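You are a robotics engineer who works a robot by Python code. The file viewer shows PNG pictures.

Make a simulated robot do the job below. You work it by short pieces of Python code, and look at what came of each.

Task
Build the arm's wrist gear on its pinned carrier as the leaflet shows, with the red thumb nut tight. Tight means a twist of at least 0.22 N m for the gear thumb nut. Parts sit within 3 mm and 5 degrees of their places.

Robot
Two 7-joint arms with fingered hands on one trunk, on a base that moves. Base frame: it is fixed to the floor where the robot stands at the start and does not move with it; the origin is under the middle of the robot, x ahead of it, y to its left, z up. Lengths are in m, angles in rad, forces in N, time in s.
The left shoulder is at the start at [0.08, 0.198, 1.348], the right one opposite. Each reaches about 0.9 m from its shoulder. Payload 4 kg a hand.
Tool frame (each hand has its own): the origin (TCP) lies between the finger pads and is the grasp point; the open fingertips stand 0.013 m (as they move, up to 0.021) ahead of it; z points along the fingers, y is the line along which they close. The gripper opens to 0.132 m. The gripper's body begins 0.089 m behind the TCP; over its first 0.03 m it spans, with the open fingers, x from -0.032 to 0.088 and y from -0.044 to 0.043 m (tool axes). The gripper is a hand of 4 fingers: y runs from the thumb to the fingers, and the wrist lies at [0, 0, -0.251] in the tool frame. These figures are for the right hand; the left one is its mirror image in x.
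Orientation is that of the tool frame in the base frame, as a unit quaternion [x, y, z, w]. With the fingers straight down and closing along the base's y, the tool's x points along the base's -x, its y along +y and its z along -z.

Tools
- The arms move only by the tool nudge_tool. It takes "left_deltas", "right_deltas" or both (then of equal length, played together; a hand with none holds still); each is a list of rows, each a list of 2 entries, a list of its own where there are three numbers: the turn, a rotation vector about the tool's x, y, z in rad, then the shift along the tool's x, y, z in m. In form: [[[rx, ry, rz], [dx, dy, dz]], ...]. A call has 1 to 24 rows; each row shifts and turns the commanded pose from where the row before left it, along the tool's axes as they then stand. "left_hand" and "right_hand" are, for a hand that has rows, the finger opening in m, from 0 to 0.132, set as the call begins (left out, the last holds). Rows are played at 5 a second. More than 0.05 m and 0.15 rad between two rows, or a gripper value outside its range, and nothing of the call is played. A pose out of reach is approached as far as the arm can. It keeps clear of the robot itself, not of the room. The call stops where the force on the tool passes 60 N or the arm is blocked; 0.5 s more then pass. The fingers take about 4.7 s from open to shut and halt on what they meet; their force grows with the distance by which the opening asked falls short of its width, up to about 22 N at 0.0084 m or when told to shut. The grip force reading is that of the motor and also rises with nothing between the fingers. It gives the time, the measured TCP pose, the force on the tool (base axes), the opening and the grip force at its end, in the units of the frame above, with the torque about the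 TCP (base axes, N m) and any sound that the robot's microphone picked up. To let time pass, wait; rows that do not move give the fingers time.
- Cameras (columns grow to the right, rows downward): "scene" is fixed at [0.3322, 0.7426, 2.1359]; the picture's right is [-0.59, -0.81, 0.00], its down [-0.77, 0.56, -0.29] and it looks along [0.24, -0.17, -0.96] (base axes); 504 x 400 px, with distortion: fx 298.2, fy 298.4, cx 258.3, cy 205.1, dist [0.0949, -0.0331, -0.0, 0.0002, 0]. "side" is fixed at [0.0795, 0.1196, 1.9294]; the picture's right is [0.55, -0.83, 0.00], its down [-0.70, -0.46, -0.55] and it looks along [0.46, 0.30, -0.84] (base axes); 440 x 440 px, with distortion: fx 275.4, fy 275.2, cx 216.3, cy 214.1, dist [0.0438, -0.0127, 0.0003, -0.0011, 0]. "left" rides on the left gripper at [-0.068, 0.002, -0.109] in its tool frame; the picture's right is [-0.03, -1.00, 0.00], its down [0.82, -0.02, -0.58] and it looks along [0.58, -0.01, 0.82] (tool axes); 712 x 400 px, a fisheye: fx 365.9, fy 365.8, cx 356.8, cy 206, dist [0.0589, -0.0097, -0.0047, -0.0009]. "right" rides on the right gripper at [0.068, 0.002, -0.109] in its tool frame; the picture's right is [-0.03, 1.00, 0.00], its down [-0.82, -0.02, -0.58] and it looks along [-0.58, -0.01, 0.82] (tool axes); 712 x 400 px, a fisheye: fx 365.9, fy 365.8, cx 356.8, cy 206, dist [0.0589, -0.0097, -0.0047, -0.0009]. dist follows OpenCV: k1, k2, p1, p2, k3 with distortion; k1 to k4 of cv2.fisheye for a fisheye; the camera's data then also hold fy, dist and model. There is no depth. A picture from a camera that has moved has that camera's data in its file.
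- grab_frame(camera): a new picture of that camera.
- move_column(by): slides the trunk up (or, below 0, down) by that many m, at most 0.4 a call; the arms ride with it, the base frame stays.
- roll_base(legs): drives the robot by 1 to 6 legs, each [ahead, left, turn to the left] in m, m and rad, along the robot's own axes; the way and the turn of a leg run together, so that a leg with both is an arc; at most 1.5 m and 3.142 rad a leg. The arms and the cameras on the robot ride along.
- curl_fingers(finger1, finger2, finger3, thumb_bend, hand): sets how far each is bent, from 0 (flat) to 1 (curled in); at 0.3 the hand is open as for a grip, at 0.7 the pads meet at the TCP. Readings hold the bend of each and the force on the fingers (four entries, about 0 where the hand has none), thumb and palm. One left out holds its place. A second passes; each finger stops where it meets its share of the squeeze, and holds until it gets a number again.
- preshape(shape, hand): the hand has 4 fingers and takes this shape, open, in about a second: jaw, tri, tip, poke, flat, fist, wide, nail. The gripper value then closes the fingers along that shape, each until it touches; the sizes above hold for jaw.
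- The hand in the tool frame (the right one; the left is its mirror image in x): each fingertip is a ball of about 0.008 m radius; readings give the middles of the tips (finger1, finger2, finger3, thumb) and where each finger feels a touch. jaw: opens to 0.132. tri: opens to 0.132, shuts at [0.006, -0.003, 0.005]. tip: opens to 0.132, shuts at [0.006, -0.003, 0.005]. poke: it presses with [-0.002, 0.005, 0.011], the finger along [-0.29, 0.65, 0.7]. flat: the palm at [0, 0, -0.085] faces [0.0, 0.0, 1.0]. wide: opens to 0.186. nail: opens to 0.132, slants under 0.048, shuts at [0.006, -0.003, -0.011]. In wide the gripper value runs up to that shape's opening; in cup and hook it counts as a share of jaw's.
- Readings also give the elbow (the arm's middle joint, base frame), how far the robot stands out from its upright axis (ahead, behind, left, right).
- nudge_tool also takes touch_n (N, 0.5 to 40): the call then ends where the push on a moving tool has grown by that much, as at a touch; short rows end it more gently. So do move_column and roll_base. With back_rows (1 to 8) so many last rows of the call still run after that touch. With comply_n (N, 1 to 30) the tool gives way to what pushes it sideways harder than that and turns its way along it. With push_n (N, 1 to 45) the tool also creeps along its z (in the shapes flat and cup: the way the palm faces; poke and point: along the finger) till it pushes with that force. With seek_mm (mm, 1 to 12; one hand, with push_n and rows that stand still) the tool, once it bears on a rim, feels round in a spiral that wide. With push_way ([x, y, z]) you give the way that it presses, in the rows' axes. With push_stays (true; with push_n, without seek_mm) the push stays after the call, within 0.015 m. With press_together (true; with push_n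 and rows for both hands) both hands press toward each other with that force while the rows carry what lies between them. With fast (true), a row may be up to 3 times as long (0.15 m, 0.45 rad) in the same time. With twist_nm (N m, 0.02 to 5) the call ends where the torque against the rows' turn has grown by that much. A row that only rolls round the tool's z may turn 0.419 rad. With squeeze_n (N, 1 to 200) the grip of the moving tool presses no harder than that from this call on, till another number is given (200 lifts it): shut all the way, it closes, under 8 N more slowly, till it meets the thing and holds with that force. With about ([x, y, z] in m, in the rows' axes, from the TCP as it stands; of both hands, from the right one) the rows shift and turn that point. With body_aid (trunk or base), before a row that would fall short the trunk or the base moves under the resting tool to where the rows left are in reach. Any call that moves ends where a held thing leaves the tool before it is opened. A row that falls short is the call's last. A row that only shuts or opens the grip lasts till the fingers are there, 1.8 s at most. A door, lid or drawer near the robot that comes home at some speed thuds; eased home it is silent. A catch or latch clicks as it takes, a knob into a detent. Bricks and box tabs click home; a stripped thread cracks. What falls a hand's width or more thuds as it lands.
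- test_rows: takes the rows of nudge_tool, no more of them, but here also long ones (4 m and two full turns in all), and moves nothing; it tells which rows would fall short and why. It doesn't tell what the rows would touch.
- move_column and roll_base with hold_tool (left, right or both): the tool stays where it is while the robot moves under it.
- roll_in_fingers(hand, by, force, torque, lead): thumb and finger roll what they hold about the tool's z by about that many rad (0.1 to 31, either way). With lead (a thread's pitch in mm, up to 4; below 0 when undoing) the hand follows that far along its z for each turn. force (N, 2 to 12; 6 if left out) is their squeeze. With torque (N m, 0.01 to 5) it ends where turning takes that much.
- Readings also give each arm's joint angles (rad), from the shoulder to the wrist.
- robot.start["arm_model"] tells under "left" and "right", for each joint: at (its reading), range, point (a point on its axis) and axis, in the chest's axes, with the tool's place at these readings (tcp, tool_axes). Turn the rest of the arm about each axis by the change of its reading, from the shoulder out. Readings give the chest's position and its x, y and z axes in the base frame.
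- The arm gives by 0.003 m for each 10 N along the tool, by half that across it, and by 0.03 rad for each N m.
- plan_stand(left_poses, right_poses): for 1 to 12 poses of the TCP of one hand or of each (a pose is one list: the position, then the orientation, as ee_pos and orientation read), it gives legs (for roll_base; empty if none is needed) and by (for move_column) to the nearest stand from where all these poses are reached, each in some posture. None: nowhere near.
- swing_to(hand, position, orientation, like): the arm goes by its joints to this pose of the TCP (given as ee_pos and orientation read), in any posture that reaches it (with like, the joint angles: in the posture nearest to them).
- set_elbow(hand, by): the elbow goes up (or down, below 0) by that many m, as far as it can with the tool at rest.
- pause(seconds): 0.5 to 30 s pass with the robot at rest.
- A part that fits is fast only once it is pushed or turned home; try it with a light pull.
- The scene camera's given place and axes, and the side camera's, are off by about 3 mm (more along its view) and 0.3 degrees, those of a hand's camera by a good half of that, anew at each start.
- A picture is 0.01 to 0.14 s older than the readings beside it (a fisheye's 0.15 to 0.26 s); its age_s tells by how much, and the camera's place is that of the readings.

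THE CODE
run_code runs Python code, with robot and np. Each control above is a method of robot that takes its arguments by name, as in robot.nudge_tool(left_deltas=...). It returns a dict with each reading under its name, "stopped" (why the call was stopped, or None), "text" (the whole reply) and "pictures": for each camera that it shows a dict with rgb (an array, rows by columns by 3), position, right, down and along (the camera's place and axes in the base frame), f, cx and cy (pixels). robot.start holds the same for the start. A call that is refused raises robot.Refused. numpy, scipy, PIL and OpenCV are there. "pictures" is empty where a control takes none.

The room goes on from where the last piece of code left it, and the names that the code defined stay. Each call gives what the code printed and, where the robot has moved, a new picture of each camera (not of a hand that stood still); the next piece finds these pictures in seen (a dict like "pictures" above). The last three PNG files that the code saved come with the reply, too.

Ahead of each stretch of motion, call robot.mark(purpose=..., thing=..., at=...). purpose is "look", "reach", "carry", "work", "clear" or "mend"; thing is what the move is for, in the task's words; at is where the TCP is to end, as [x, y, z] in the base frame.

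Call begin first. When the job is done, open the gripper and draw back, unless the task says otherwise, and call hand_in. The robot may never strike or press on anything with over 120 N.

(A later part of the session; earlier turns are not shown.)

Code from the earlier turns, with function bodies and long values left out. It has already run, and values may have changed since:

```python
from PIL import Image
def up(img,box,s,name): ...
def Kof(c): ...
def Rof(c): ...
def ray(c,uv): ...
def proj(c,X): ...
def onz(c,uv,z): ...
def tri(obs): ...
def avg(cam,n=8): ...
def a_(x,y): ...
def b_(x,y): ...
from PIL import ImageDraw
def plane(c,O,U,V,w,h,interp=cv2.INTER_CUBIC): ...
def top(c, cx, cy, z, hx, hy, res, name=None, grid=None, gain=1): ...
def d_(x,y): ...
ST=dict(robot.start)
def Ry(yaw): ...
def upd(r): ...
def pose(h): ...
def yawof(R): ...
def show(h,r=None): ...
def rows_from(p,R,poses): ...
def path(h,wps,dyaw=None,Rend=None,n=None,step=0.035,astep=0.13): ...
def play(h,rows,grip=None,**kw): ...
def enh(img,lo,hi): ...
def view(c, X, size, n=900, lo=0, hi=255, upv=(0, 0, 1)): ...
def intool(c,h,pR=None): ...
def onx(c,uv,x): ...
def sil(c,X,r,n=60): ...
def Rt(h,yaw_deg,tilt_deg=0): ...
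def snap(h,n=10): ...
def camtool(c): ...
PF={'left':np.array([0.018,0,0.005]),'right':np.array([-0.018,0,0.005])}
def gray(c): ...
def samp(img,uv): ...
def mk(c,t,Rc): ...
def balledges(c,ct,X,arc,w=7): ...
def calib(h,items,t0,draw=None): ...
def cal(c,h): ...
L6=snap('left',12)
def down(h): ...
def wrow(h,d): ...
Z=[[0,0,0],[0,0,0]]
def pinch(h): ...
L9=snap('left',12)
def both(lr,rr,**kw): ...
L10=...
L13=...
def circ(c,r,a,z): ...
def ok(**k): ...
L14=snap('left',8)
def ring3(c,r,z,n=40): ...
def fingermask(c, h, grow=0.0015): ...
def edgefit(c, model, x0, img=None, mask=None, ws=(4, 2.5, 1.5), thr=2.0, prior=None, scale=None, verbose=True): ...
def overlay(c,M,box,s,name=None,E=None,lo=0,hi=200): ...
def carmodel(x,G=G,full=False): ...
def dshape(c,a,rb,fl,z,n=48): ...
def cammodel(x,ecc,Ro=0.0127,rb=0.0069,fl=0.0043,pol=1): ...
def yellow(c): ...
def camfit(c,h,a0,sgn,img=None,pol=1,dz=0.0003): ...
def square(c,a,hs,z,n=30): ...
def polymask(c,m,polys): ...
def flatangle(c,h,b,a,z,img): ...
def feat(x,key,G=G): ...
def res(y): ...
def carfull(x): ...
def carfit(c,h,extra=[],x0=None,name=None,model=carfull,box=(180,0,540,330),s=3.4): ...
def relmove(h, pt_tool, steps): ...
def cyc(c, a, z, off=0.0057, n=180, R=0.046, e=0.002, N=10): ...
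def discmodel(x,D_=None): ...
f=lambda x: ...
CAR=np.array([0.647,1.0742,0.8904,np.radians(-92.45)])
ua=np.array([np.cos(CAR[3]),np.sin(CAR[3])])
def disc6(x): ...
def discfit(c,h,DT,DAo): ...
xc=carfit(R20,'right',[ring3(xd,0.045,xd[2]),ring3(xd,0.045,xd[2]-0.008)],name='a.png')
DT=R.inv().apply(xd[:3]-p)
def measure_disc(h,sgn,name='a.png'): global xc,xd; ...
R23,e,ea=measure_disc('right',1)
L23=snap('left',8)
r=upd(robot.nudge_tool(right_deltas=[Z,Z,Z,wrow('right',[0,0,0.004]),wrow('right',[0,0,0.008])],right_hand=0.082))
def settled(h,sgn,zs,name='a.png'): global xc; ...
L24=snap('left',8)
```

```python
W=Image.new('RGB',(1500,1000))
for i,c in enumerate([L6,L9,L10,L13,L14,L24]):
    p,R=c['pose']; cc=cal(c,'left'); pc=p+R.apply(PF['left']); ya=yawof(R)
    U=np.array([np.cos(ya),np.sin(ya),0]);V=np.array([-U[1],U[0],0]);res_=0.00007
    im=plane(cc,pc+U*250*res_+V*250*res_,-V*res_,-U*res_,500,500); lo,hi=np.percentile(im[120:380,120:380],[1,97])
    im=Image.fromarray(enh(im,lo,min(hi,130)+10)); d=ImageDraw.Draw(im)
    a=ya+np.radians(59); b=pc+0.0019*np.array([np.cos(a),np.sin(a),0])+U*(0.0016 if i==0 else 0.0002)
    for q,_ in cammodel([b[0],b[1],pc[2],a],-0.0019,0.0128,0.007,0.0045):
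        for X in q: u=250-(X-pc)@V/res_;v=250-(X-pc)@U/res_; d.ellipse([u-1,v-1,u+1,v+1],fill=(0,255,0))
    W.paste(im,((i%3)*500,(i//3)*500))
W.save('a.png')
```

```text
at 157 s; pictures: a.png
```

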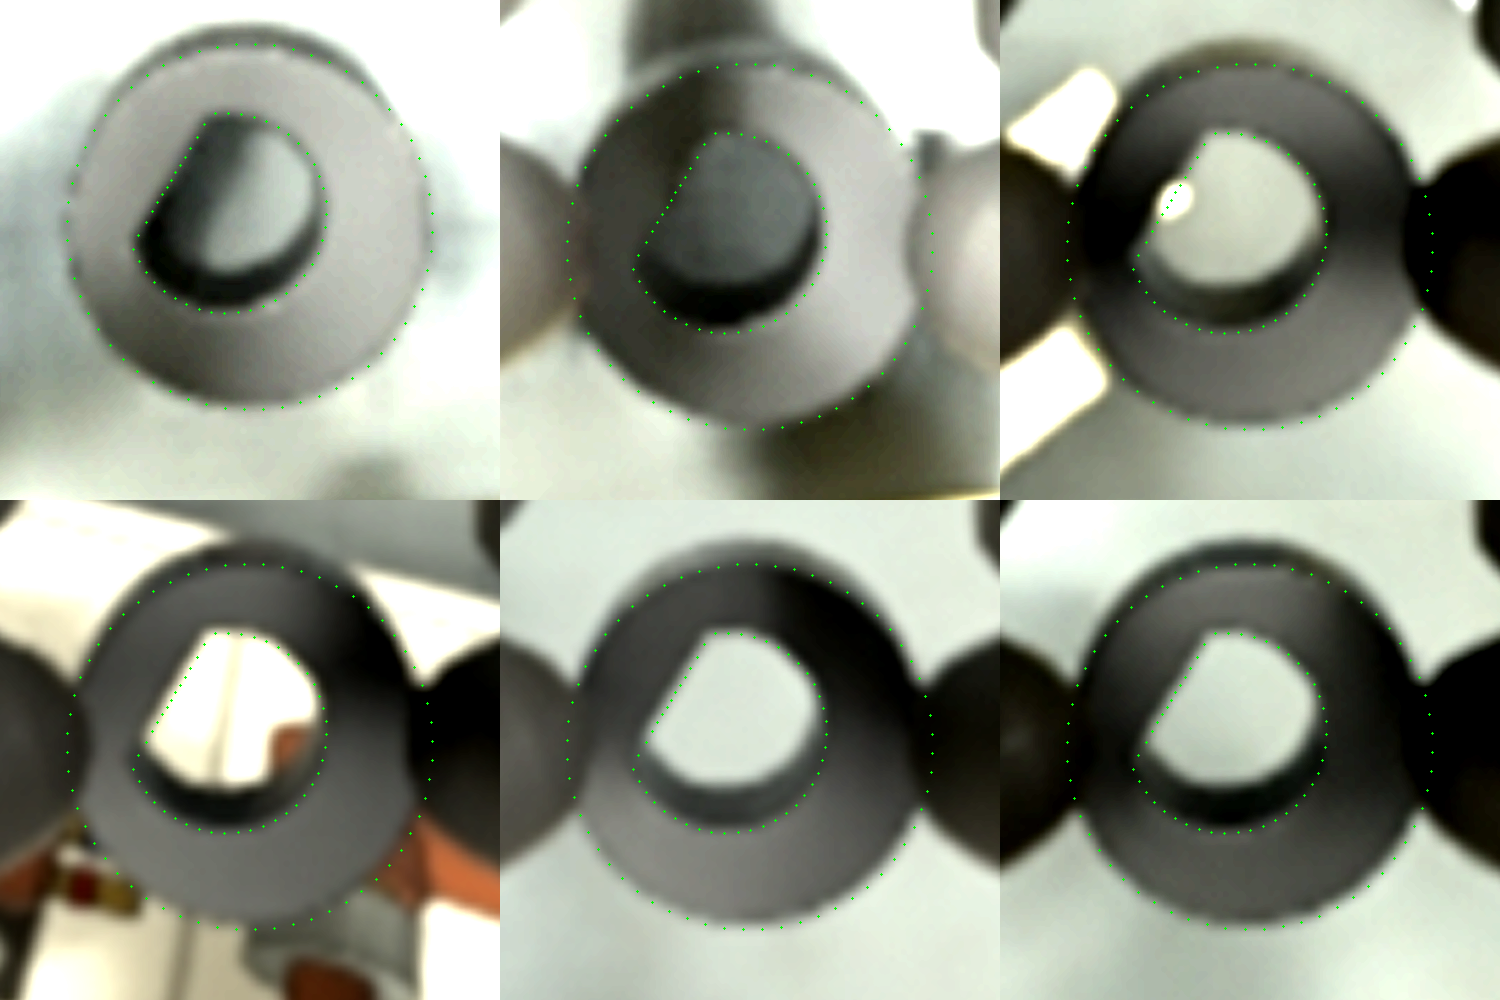

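```python
p,R=L24['pose']; pc=p+R.apply(PF['left']); ya=yawof(R); U=np.array([np.cos(ya),np.sin(ya),0]);V=np.array([-U[1],U[0],0]);a=ya+np.radians(59.3)
KT=R.inv().apply(pc+0.0019*np.array([np.cos(a),np.sin(a),0])+0.0002*U+0.0002*V+[0,0,-0.0008]-p); print(KT)
CAR=np.array([0.6472,1.0738,0.8900,np.radians(-92.45)])
Rg=Rt('left',-92.45-59.3,20); tgt=np.r_[CAR[:2],0.963]-Rg.apply(KT)
rr=path('right',[[0.645,1.03,1.0],[0.635,0.90,1.015],[0.63,0.75,1.01]],Rend=Rt('right',0,0),n=12)+[Z]*2
lr=[Z]*4+path('left',[tgt+[0,0.04,0.02],tgt],Rend=Rg,n=10); ok(left_deltas=lr+[[[0,0,0],Rg.inv().apply([0,0,-0.053]).tolist()]],right_deltas=rr+[Z])
robot.mark(purpose='carry',thing='black eccentric cam',at=(tgt-[0,0,0.052]).tolist())
r=both(lr,rr); show('left',r)
def carwith(zd,sgn):
    return lambda x: carfull(x)+discmodel(np.r_[x[:2]+sgn*0.002*np.array([np.cos(x[3]),np.sin(x[3])]),x[2]+zd,x[3]+(np.pi if sgn>0 else 0)])[:0]
def measure_cam(name='a.png'):
    global xc
    c=snap('left',10); p,R=c['pose']; pc=p+R.apply(PF['left'])
    xc=carfit(c,'left',[ring3(pc,0.016,pc[2]-0.003)],name=name); b=p+R.apply(KT); e=xc[:3]-b; ea=(np.degrees(xc[3]-yawof(R))-59.3+180)%360-180
    print('bore',b,'err',e,ea); up(enh(c['rgb'],0,160),(280,150,430,280),8,'b.png'); return c,e,ea
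L25,e,ea=measure_cam()
```

```text
[0.0172 0.0018 0.0062]
t 161.7 stop None left p [0.6471 1.278  1.0175] yaw -159.2 z [-0.3106 -0.1212 -0.9428]
  F [0.6, -0.1, -0.4] T [0.01, 0.0, -0.07] w 0.0081 gf 2.5 ff [0.0, 3.2, 3.2, 0.0, 0.0, 0.0]
  tips [[-0.0178, 0.0043, 0.0038], [0.018, 0.0188, 0.0052], [0.0185, -0.0189, 0.005], [-0.0182, -0.0088, 0.0054]] bend [0.72, 0.63, 0.63, 0.69]
  q [0.255, 0.358, 1.321, 0.051, 1.869, 2.88, 0.374] elbow [0.4277, 1.2306, 1.242] chest [0.1343, 0.9749, 1.3467]
  | left_touch: [-, [0.0178, 0.0132, 0.006], [0.0193, -0.0131, 0.0062], -]
  | left hand out of reach, approached as far as the arm can: row 7 (row 7: joint 4, 6 at its end (1 is at the shoulder); short by 0.03 m and 0.017 rad)
  | left joints allow a turn about the tool's z of: [3.316, -2.618]
  | right joints allow a turn about the tool's z of: [2.443, -3.84]
fit [ 0.648   1.0749  0.8905 -1.6197] sd [0.0001 0.0002 0.0003 0.0019] n 212 / 446 med 0.32
bore [0.661  1.2813 1.006 ] err [-0.013  -0.2064 -0.1155] 7.0487756104982395
at 162 s; pictures: scene, right, left, side, a.png, b.png
```

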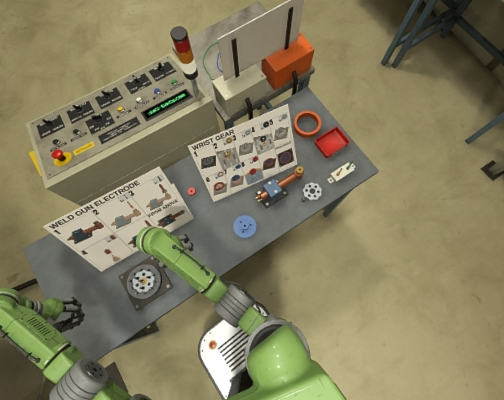

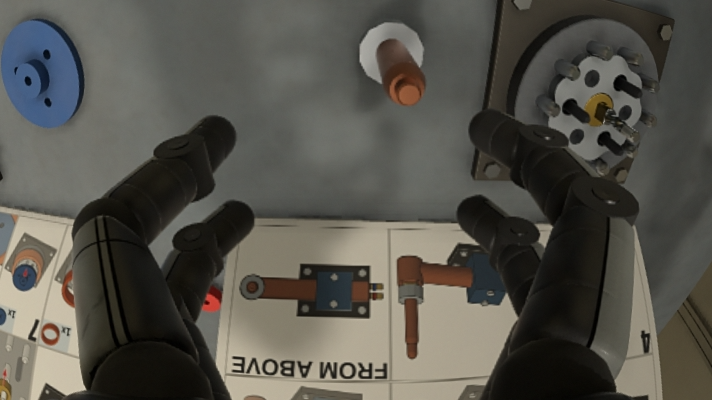

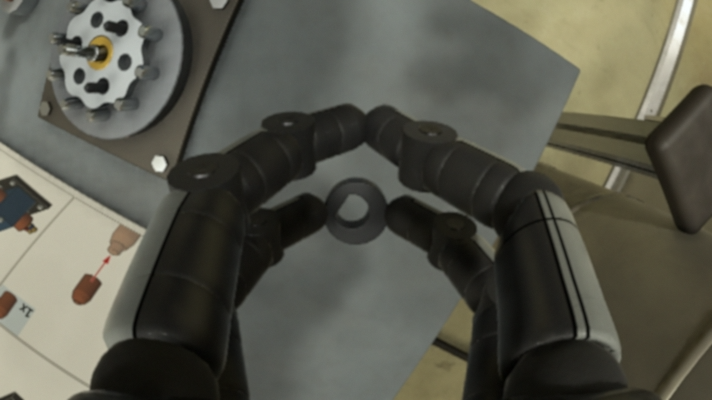

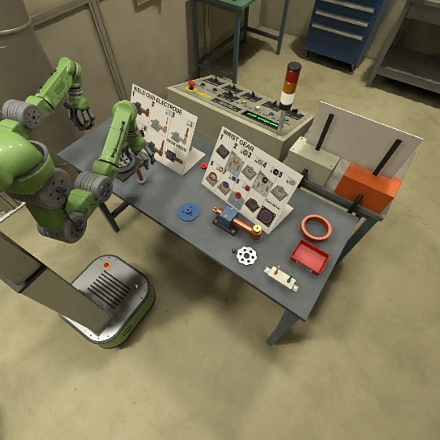

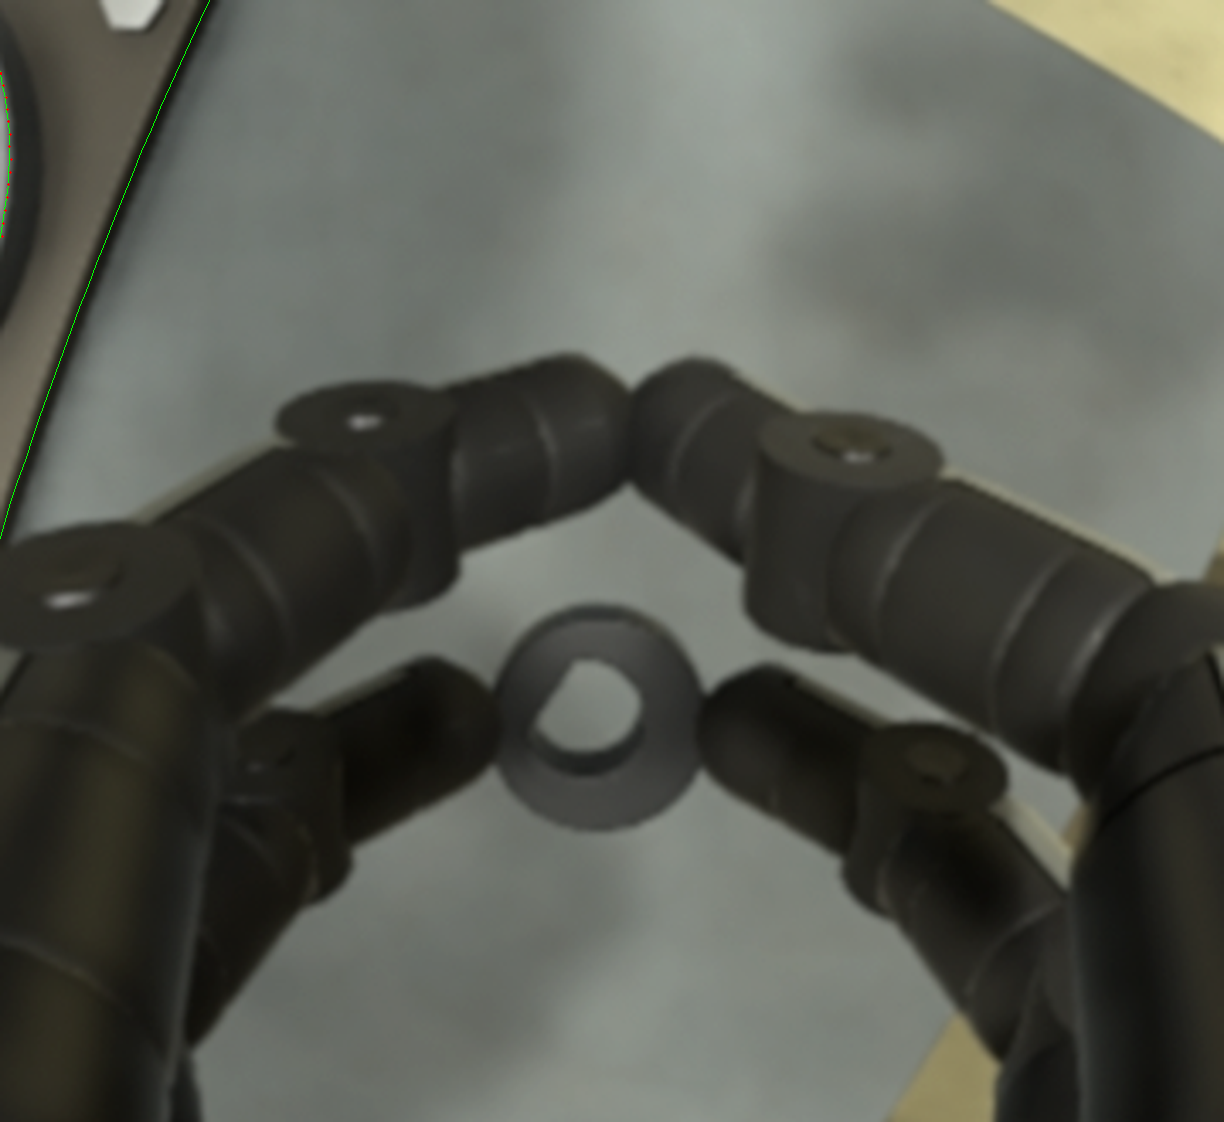

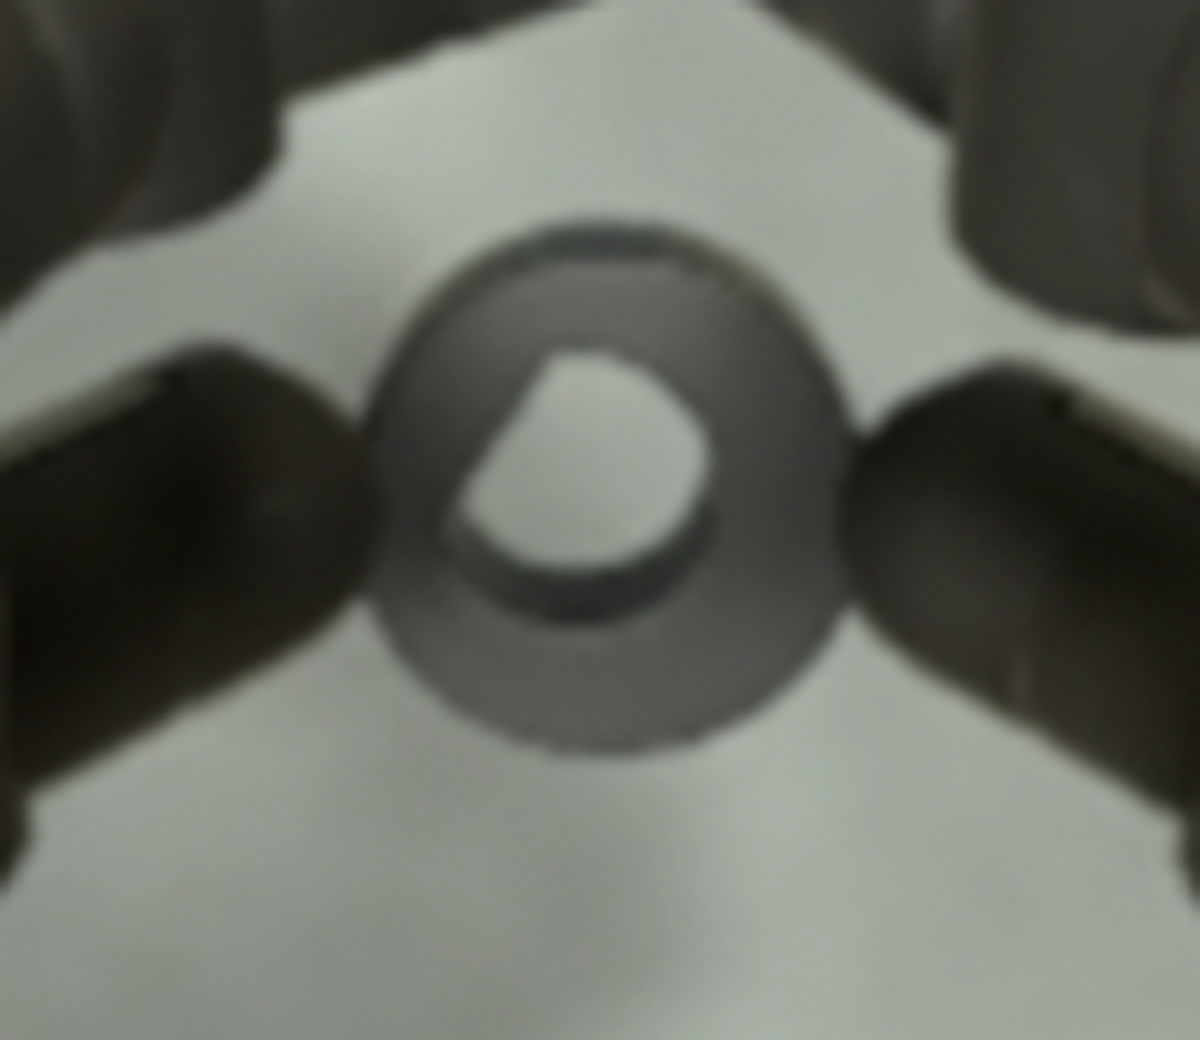

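```python
print(pose('right')[0],tgt)
rr=path('right',[[0.63,0.70,1.01]],Rend=Rt('right',0,0),n=10)
lr=path('left',[[0.652,1.235,0.988],[0.645,1.13,0.978],tgt],Rend=Rg,n=10)
print(robot.test_rows(left_deltas=lr,right_deltas=rr)['text']); ok(left_deltas=lr,right_deltas=rr)
print('expect',tgt+Rg.apply(ST['left_fingertips']))
```

```text
[0.6354 0.8955 1.0154] [0.634  1.0688 0.9747]
every row is in reach
left fingertips at the last pose, as now bent (base frame): [[0.619, 1.055, 0.976], [0.656, 1.058, 0.962], [0.638, 1.091, 0.962], [0.613, 1.066, 0.975]]
right fingertips at the last pose, as now bent (base frame): [[0.611, 0.748, 1.005], [0.647, 0.748, 1.005], [0.646, 0.65, 1.005], [0.61, 0.65, 1.005]]
expect [[0.6201 1.0564 0.9772]
 [0.6562 1.0594 0.9636]
 [0.6388 1.0928 0.9636]
 [0.6131 1.0676 0.9758]]
at 165 s; pictures: scene, side
```

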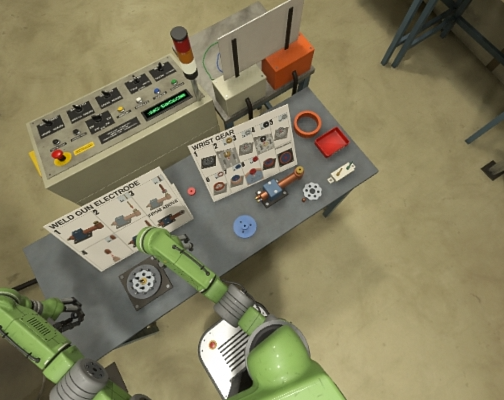

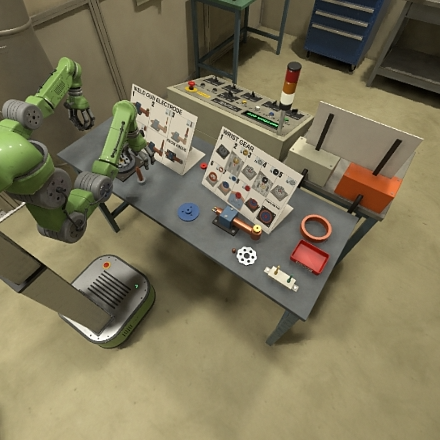

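```python
R25=snap('right',8)
lr=path('left',[[0.653,1.235,0.99],[0.646,1.13,0.98],tgt+[0.001,0.0012,0.003]],Rend=Rg,n=10)
r=both(lr,rr); show('left',r)
L26,e,ea=measure_cam()
```

```text
t 170.2 stop None left p [0.6367 1.0685 0.9775] yaw -151.5 z [-0.3037 -0.1644 -0.9385]
  F [0.5, 0.0, -0.2] T [-0.01, -0.01, 0.01] w 0.0082 gf 3.3 ff [0.0, 3.2, 3.2, 0.1, 0.1, 0.0]
  tips [[-0.0178, 0.0043, 0.0038], [0.018, 0.0188, 0.0052], [0.0185, -0.0189, 0.005], [-0.0182, -0.0088, 0.0054]] bend [0.72, 0.63, 0.63, 0.69]
  q [-0.129, 0.148, 1.281, 0.321, 2.18, 2.744, 1.073] elbow [0.4061, 1.147, 1.1971] chest [0.1338, 0.974, 1.3493]
  | left_touch: [-, [0.0177, 0.0129, 0.0055], [0.0191, -0.0127, 0.0058], -]
  | left joints allow a turn about the tool's z of: [4.189, -1.92]
  | right joints allow a turn about the tool's z of: [2.793, -3.316]
fit [ 0.6489  1.0744  0.8899 -1.612 ] sd [0.     0.0001 0.0001 0.0012] n 193 / 446 med 0.273
bore [0.6499 1.0736 0.9658] err [-0.001   0.0009 -0.0759] -0.12804889449344614
at 171 s; pictures: scene, right, left, side, a.png, b.png
```

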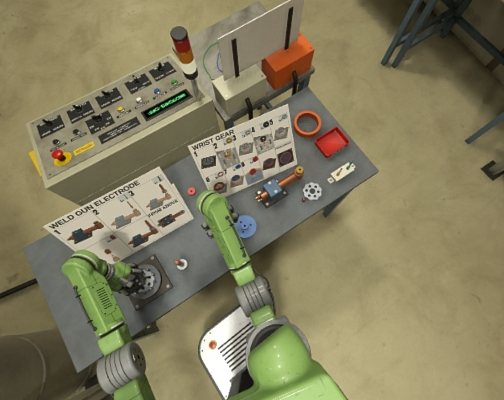

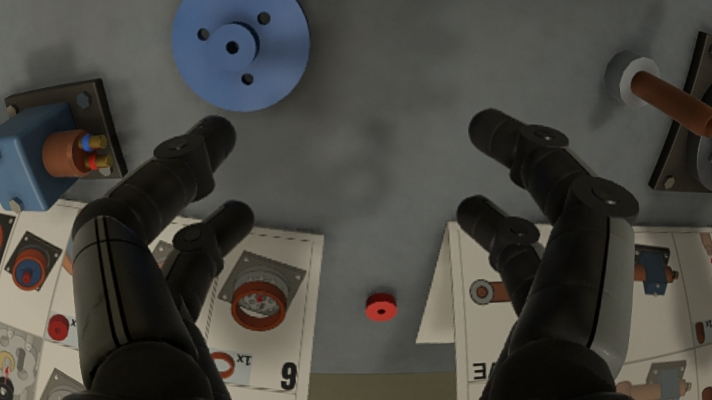

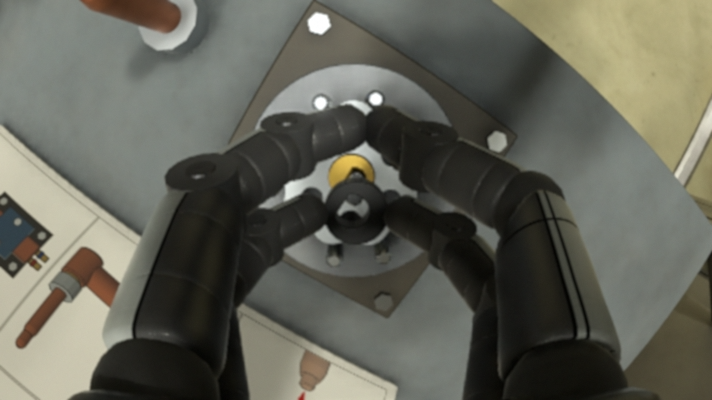

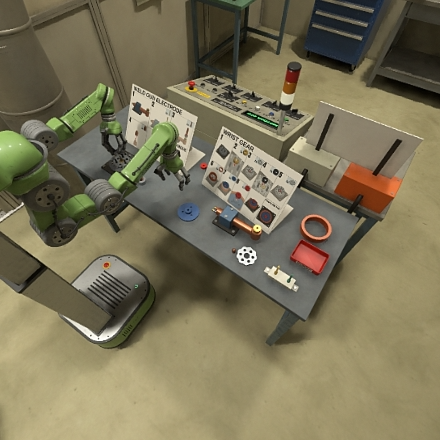

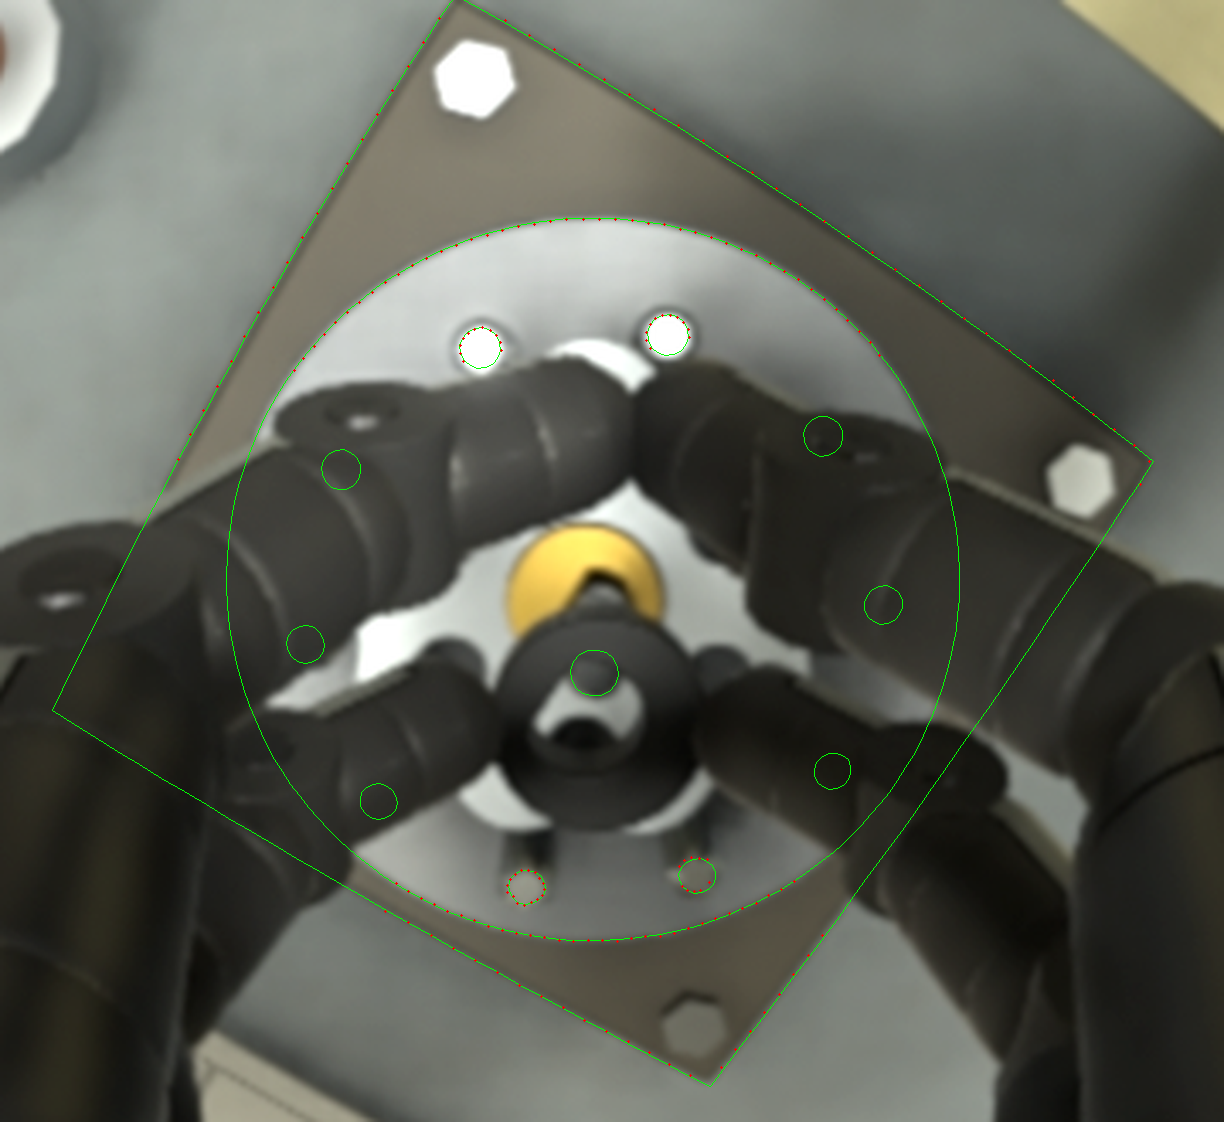

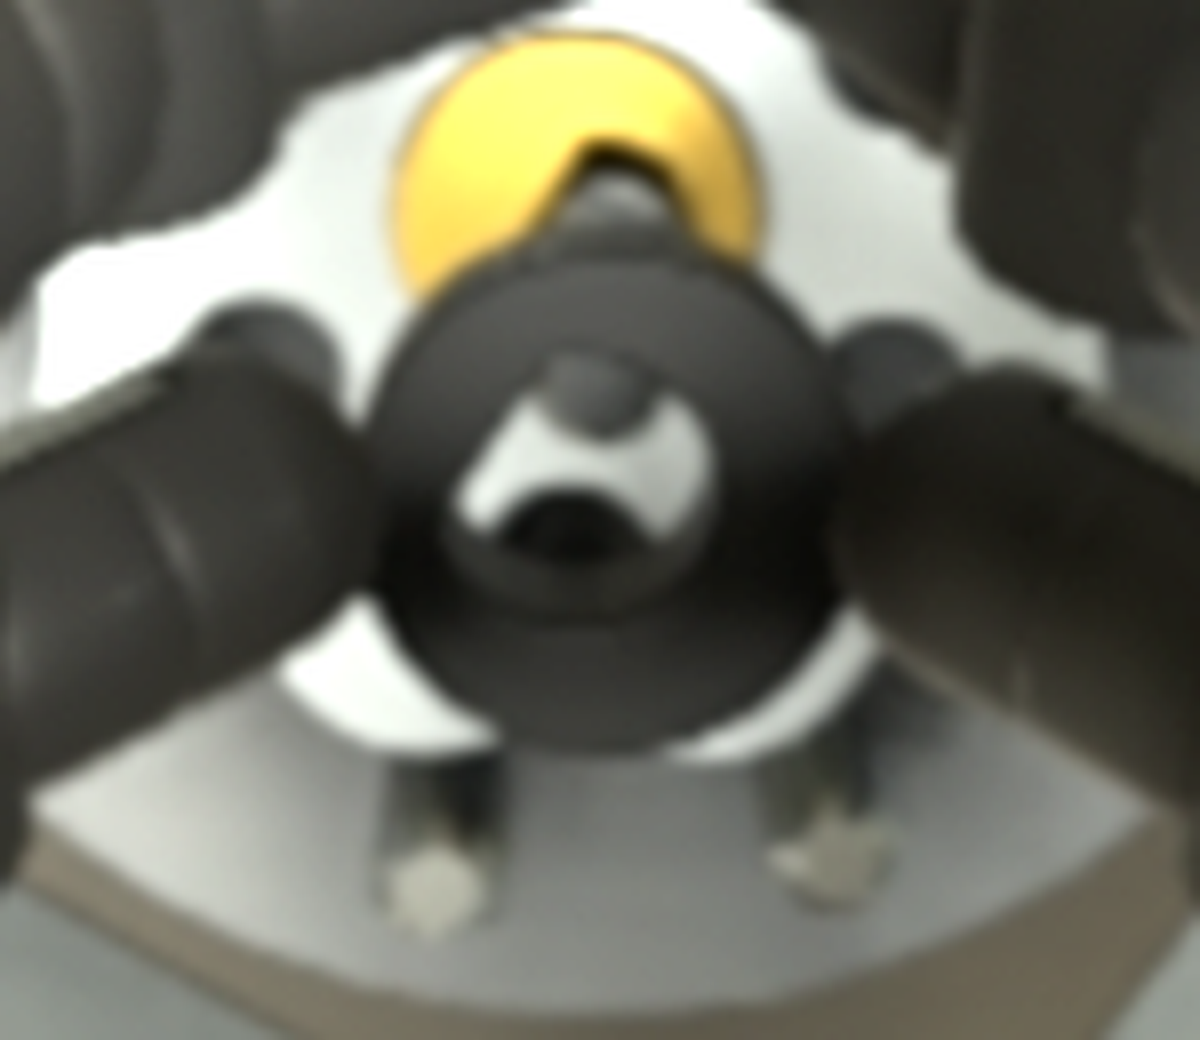

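```python
R26=snap('right',10)
d=np.array([-0.0008,0.0001,-0.0412])
r=play('left',relmove('left',KT,[(d*[min(1,4*u),min(1,4*u),u],0) for u in (0.08,0.22,0.4,0.6,0.78,0.92,1)]),touch_n=2.5); show('left',r)
L27,e,ea=measure_cam()
```

```text
t 175.7 stop None left p [0.6344 1.0689 0.9354] yaw -151.5 z [-0.3037 -0.1644 -0.9385]
  F [0.1, 0.5, -1.1] T [0.02, 0.01, 0.02] w 0.0083 gf 2.8 ff [0.0, 3.3, 3.2, 0.1, 0.0, 0.1]
  tips [[-0.0178, 0.0043, 0.0038], [0.018, 0.0188, 0.0052], [0.0185, -0.0189, 0.005], [-0.0182, -0.0088, 0.0054]] bend [0.72, 0.63, 0.63, 0.69]
  q [-0.127, 0.14, 1.114, 0.459, 2.262, 2.644, 1.15] elbow [0.4052, 1.1455, 1.1665] chest [0.1338, 0.9739, 1.3493]
  | left_touch: [-, [0.018, 0.0132, 0.006], [0.0183, -0.0132, 0.0058], -]
  | left joints allow a turn about the tool's z of: [4.363, -1.92]
fit [ 0.6482  1.0744  0.8896 -1.6113] sd [0.     0.     0.0001 0.0013] n 190 / 446 med 0.251
bore [0.6476 1.074  0.9237] err [ 0.0006  0.0005 -0.0341] -0.08816328487282021
at 176 s; pictures: scene, left, side, a.png, b.png
```

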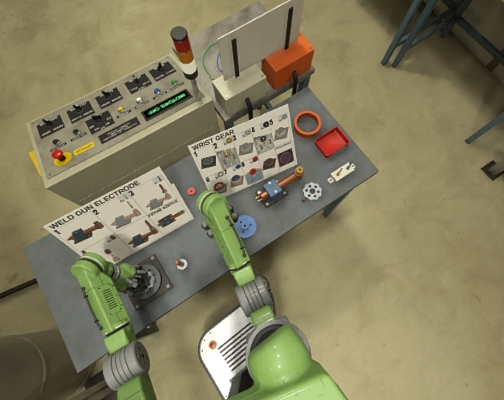

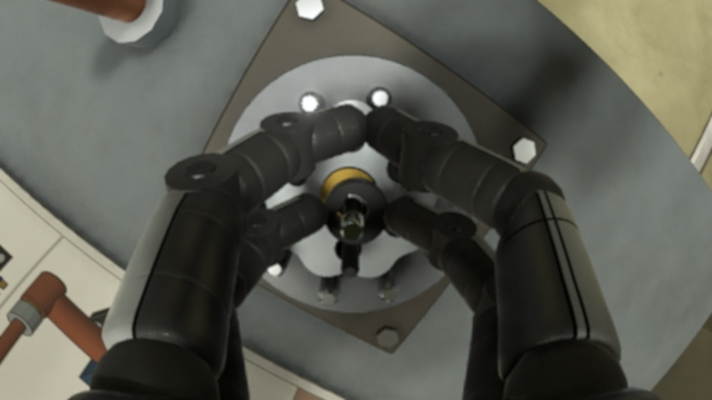

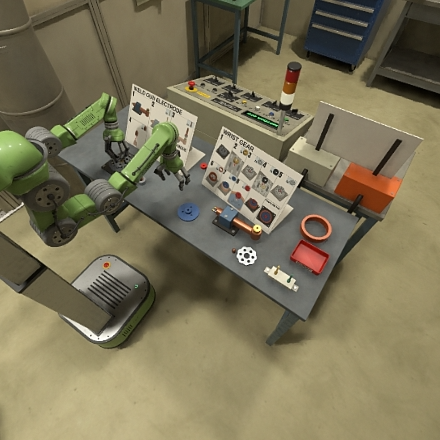

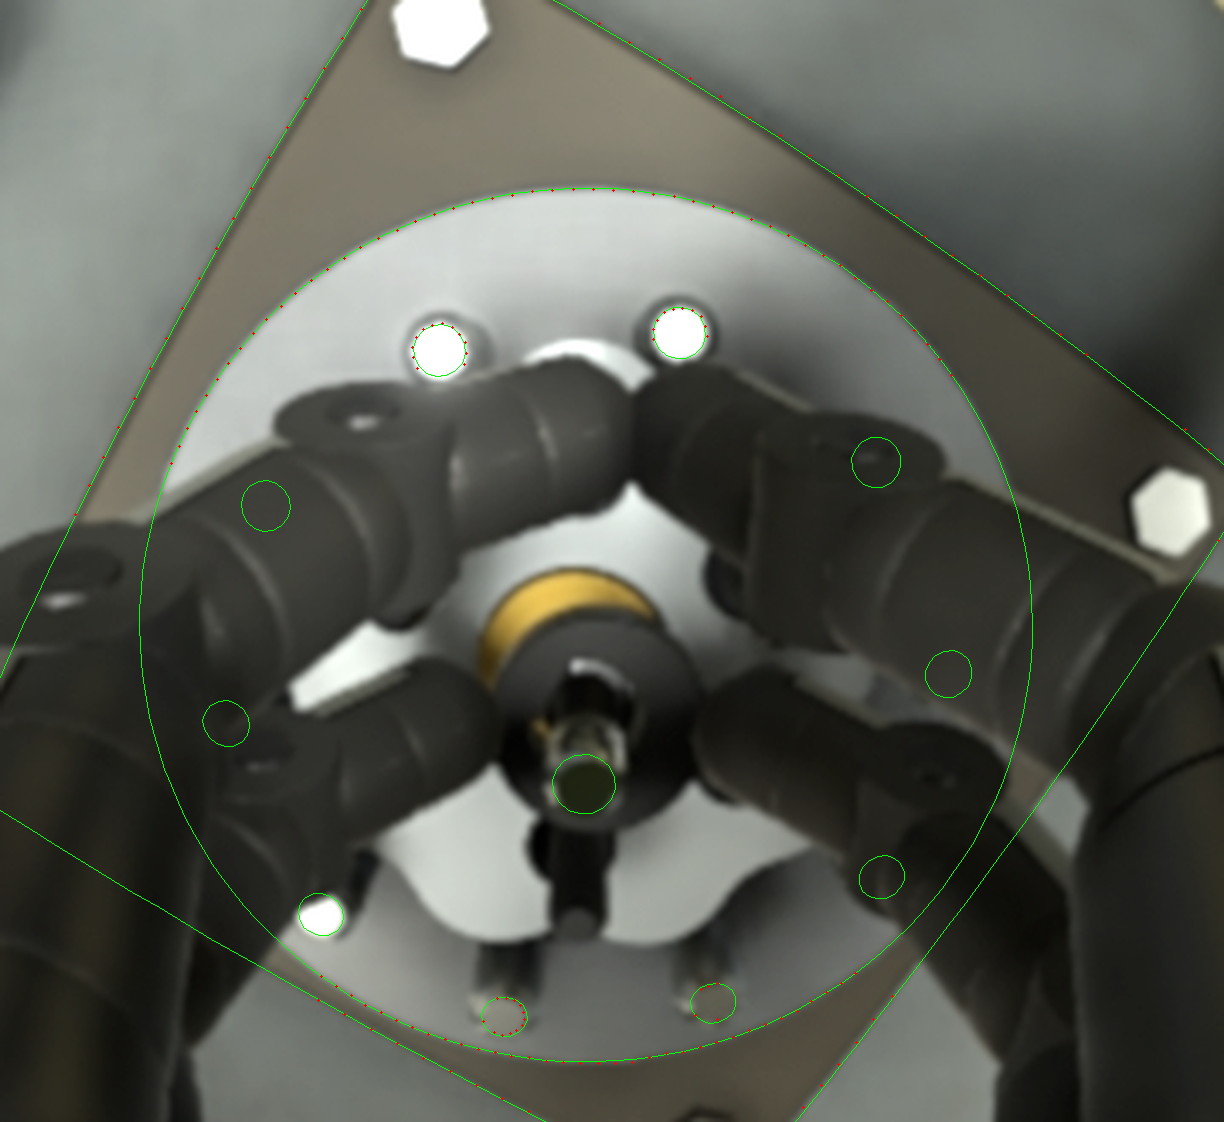

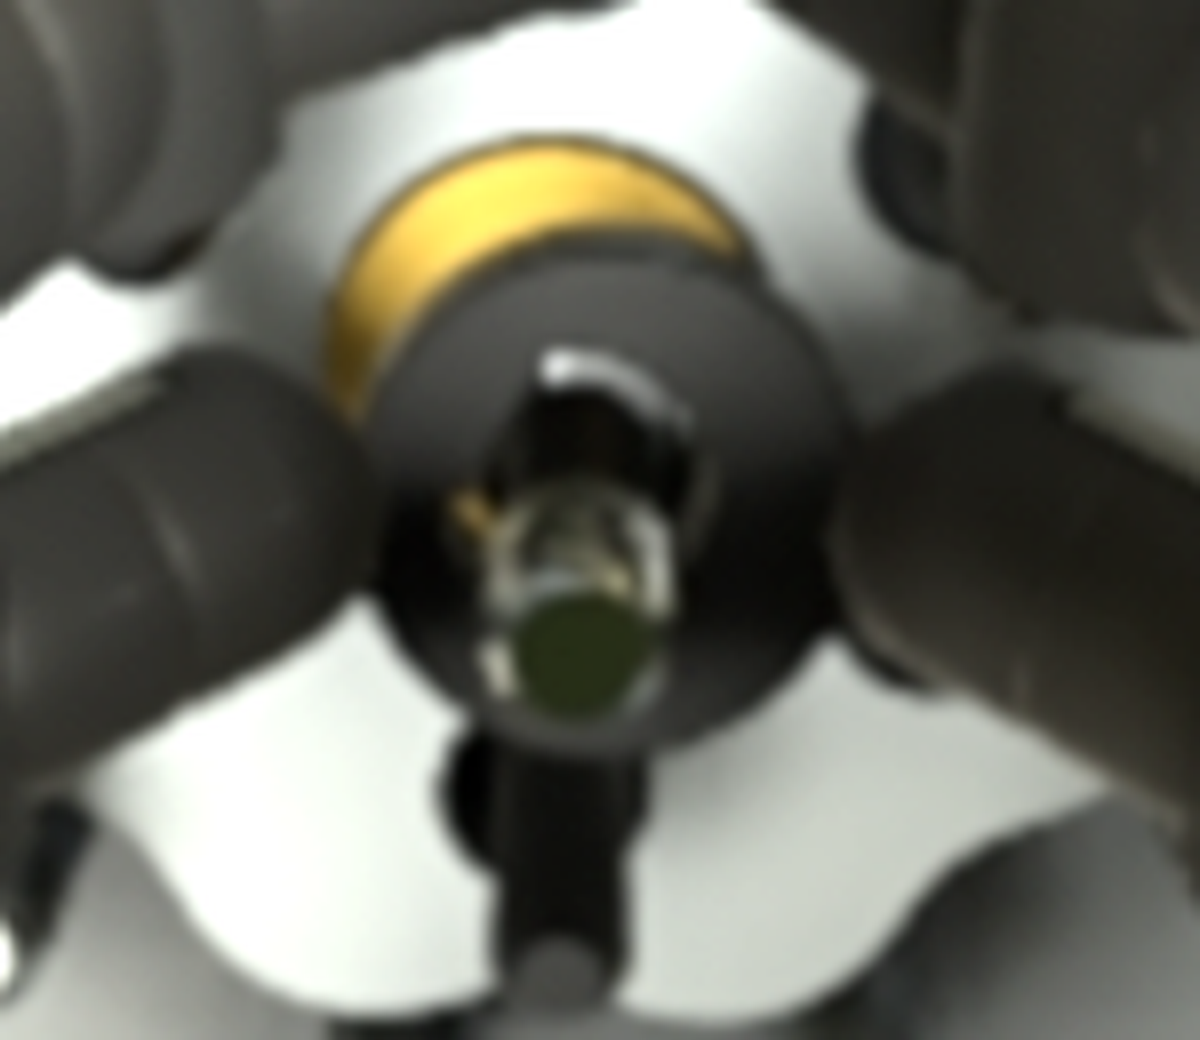

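```python
zs=[0.001,0.002,0.0033,0.0046,0.006,0.008,0.010,0.012,0.0132]
r=play('left',relmove('left',KT,[([0.0003,0.0003,-z],0) for z in zs]),touch_n=2); show('left',r)
L28,e,ea=measure_cam()
```

```text
t 181.2 stop stopped in row 9 (left hand): the force on the tool changed by as much as was asked; the commanded pose now lies on the row's line, as far along as the tool got left p [0.6328 1.0695 0.9222] yaw -151.7 z [-0.3037 -0.1639 -0.9386]
  F [1.5, -0.3, 0.8] T [0.0, -0.03, -0.05] w 0.0077 gf 3.1 ff [0.0, 4.2, 2.7, 0.0, 0.1, 0.0]
  tips [[-0.0182, 0.0041, 0.0053], [0.0181, 0.0184, 0.0067], [0.0185, -0.0189, 0.005], [-0.0179, -0.0079, 0.0046]] bend [0.71, 0.63, 0.64, 0.69]
  q [-0.126, 0.136, 1.096, 0.45, 2.314, 2.576, 1.197] elbow [0.4008, 1.1472, 1.161] chest [0.1341, 0.9737, 1.3493]
  | left_touch: [-, [0.018, 0.0128, 0.0062], [0.0191, -0.0122, 0.0061], -]
  | left joints allow a turn about the tool's z of: [4.363, -1.92]
  | stopped in row 9 (left hand): the force on the tool changed by as much as was asked; the commanded pose now lies on the row's line, as far along as the tool got
fit [ 0.6468  1.0742  0.889  -1.6158] sd [0.     0.     0.0001 0.0014] n 192 / 446 med 0.21
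bore [0.646  1.0745 0.9105] err [ 0.0008 -0.0003 -0.0215] -0.20681143982682215
at 182 s; pictures: scene, left, side, a.png, b.png
```

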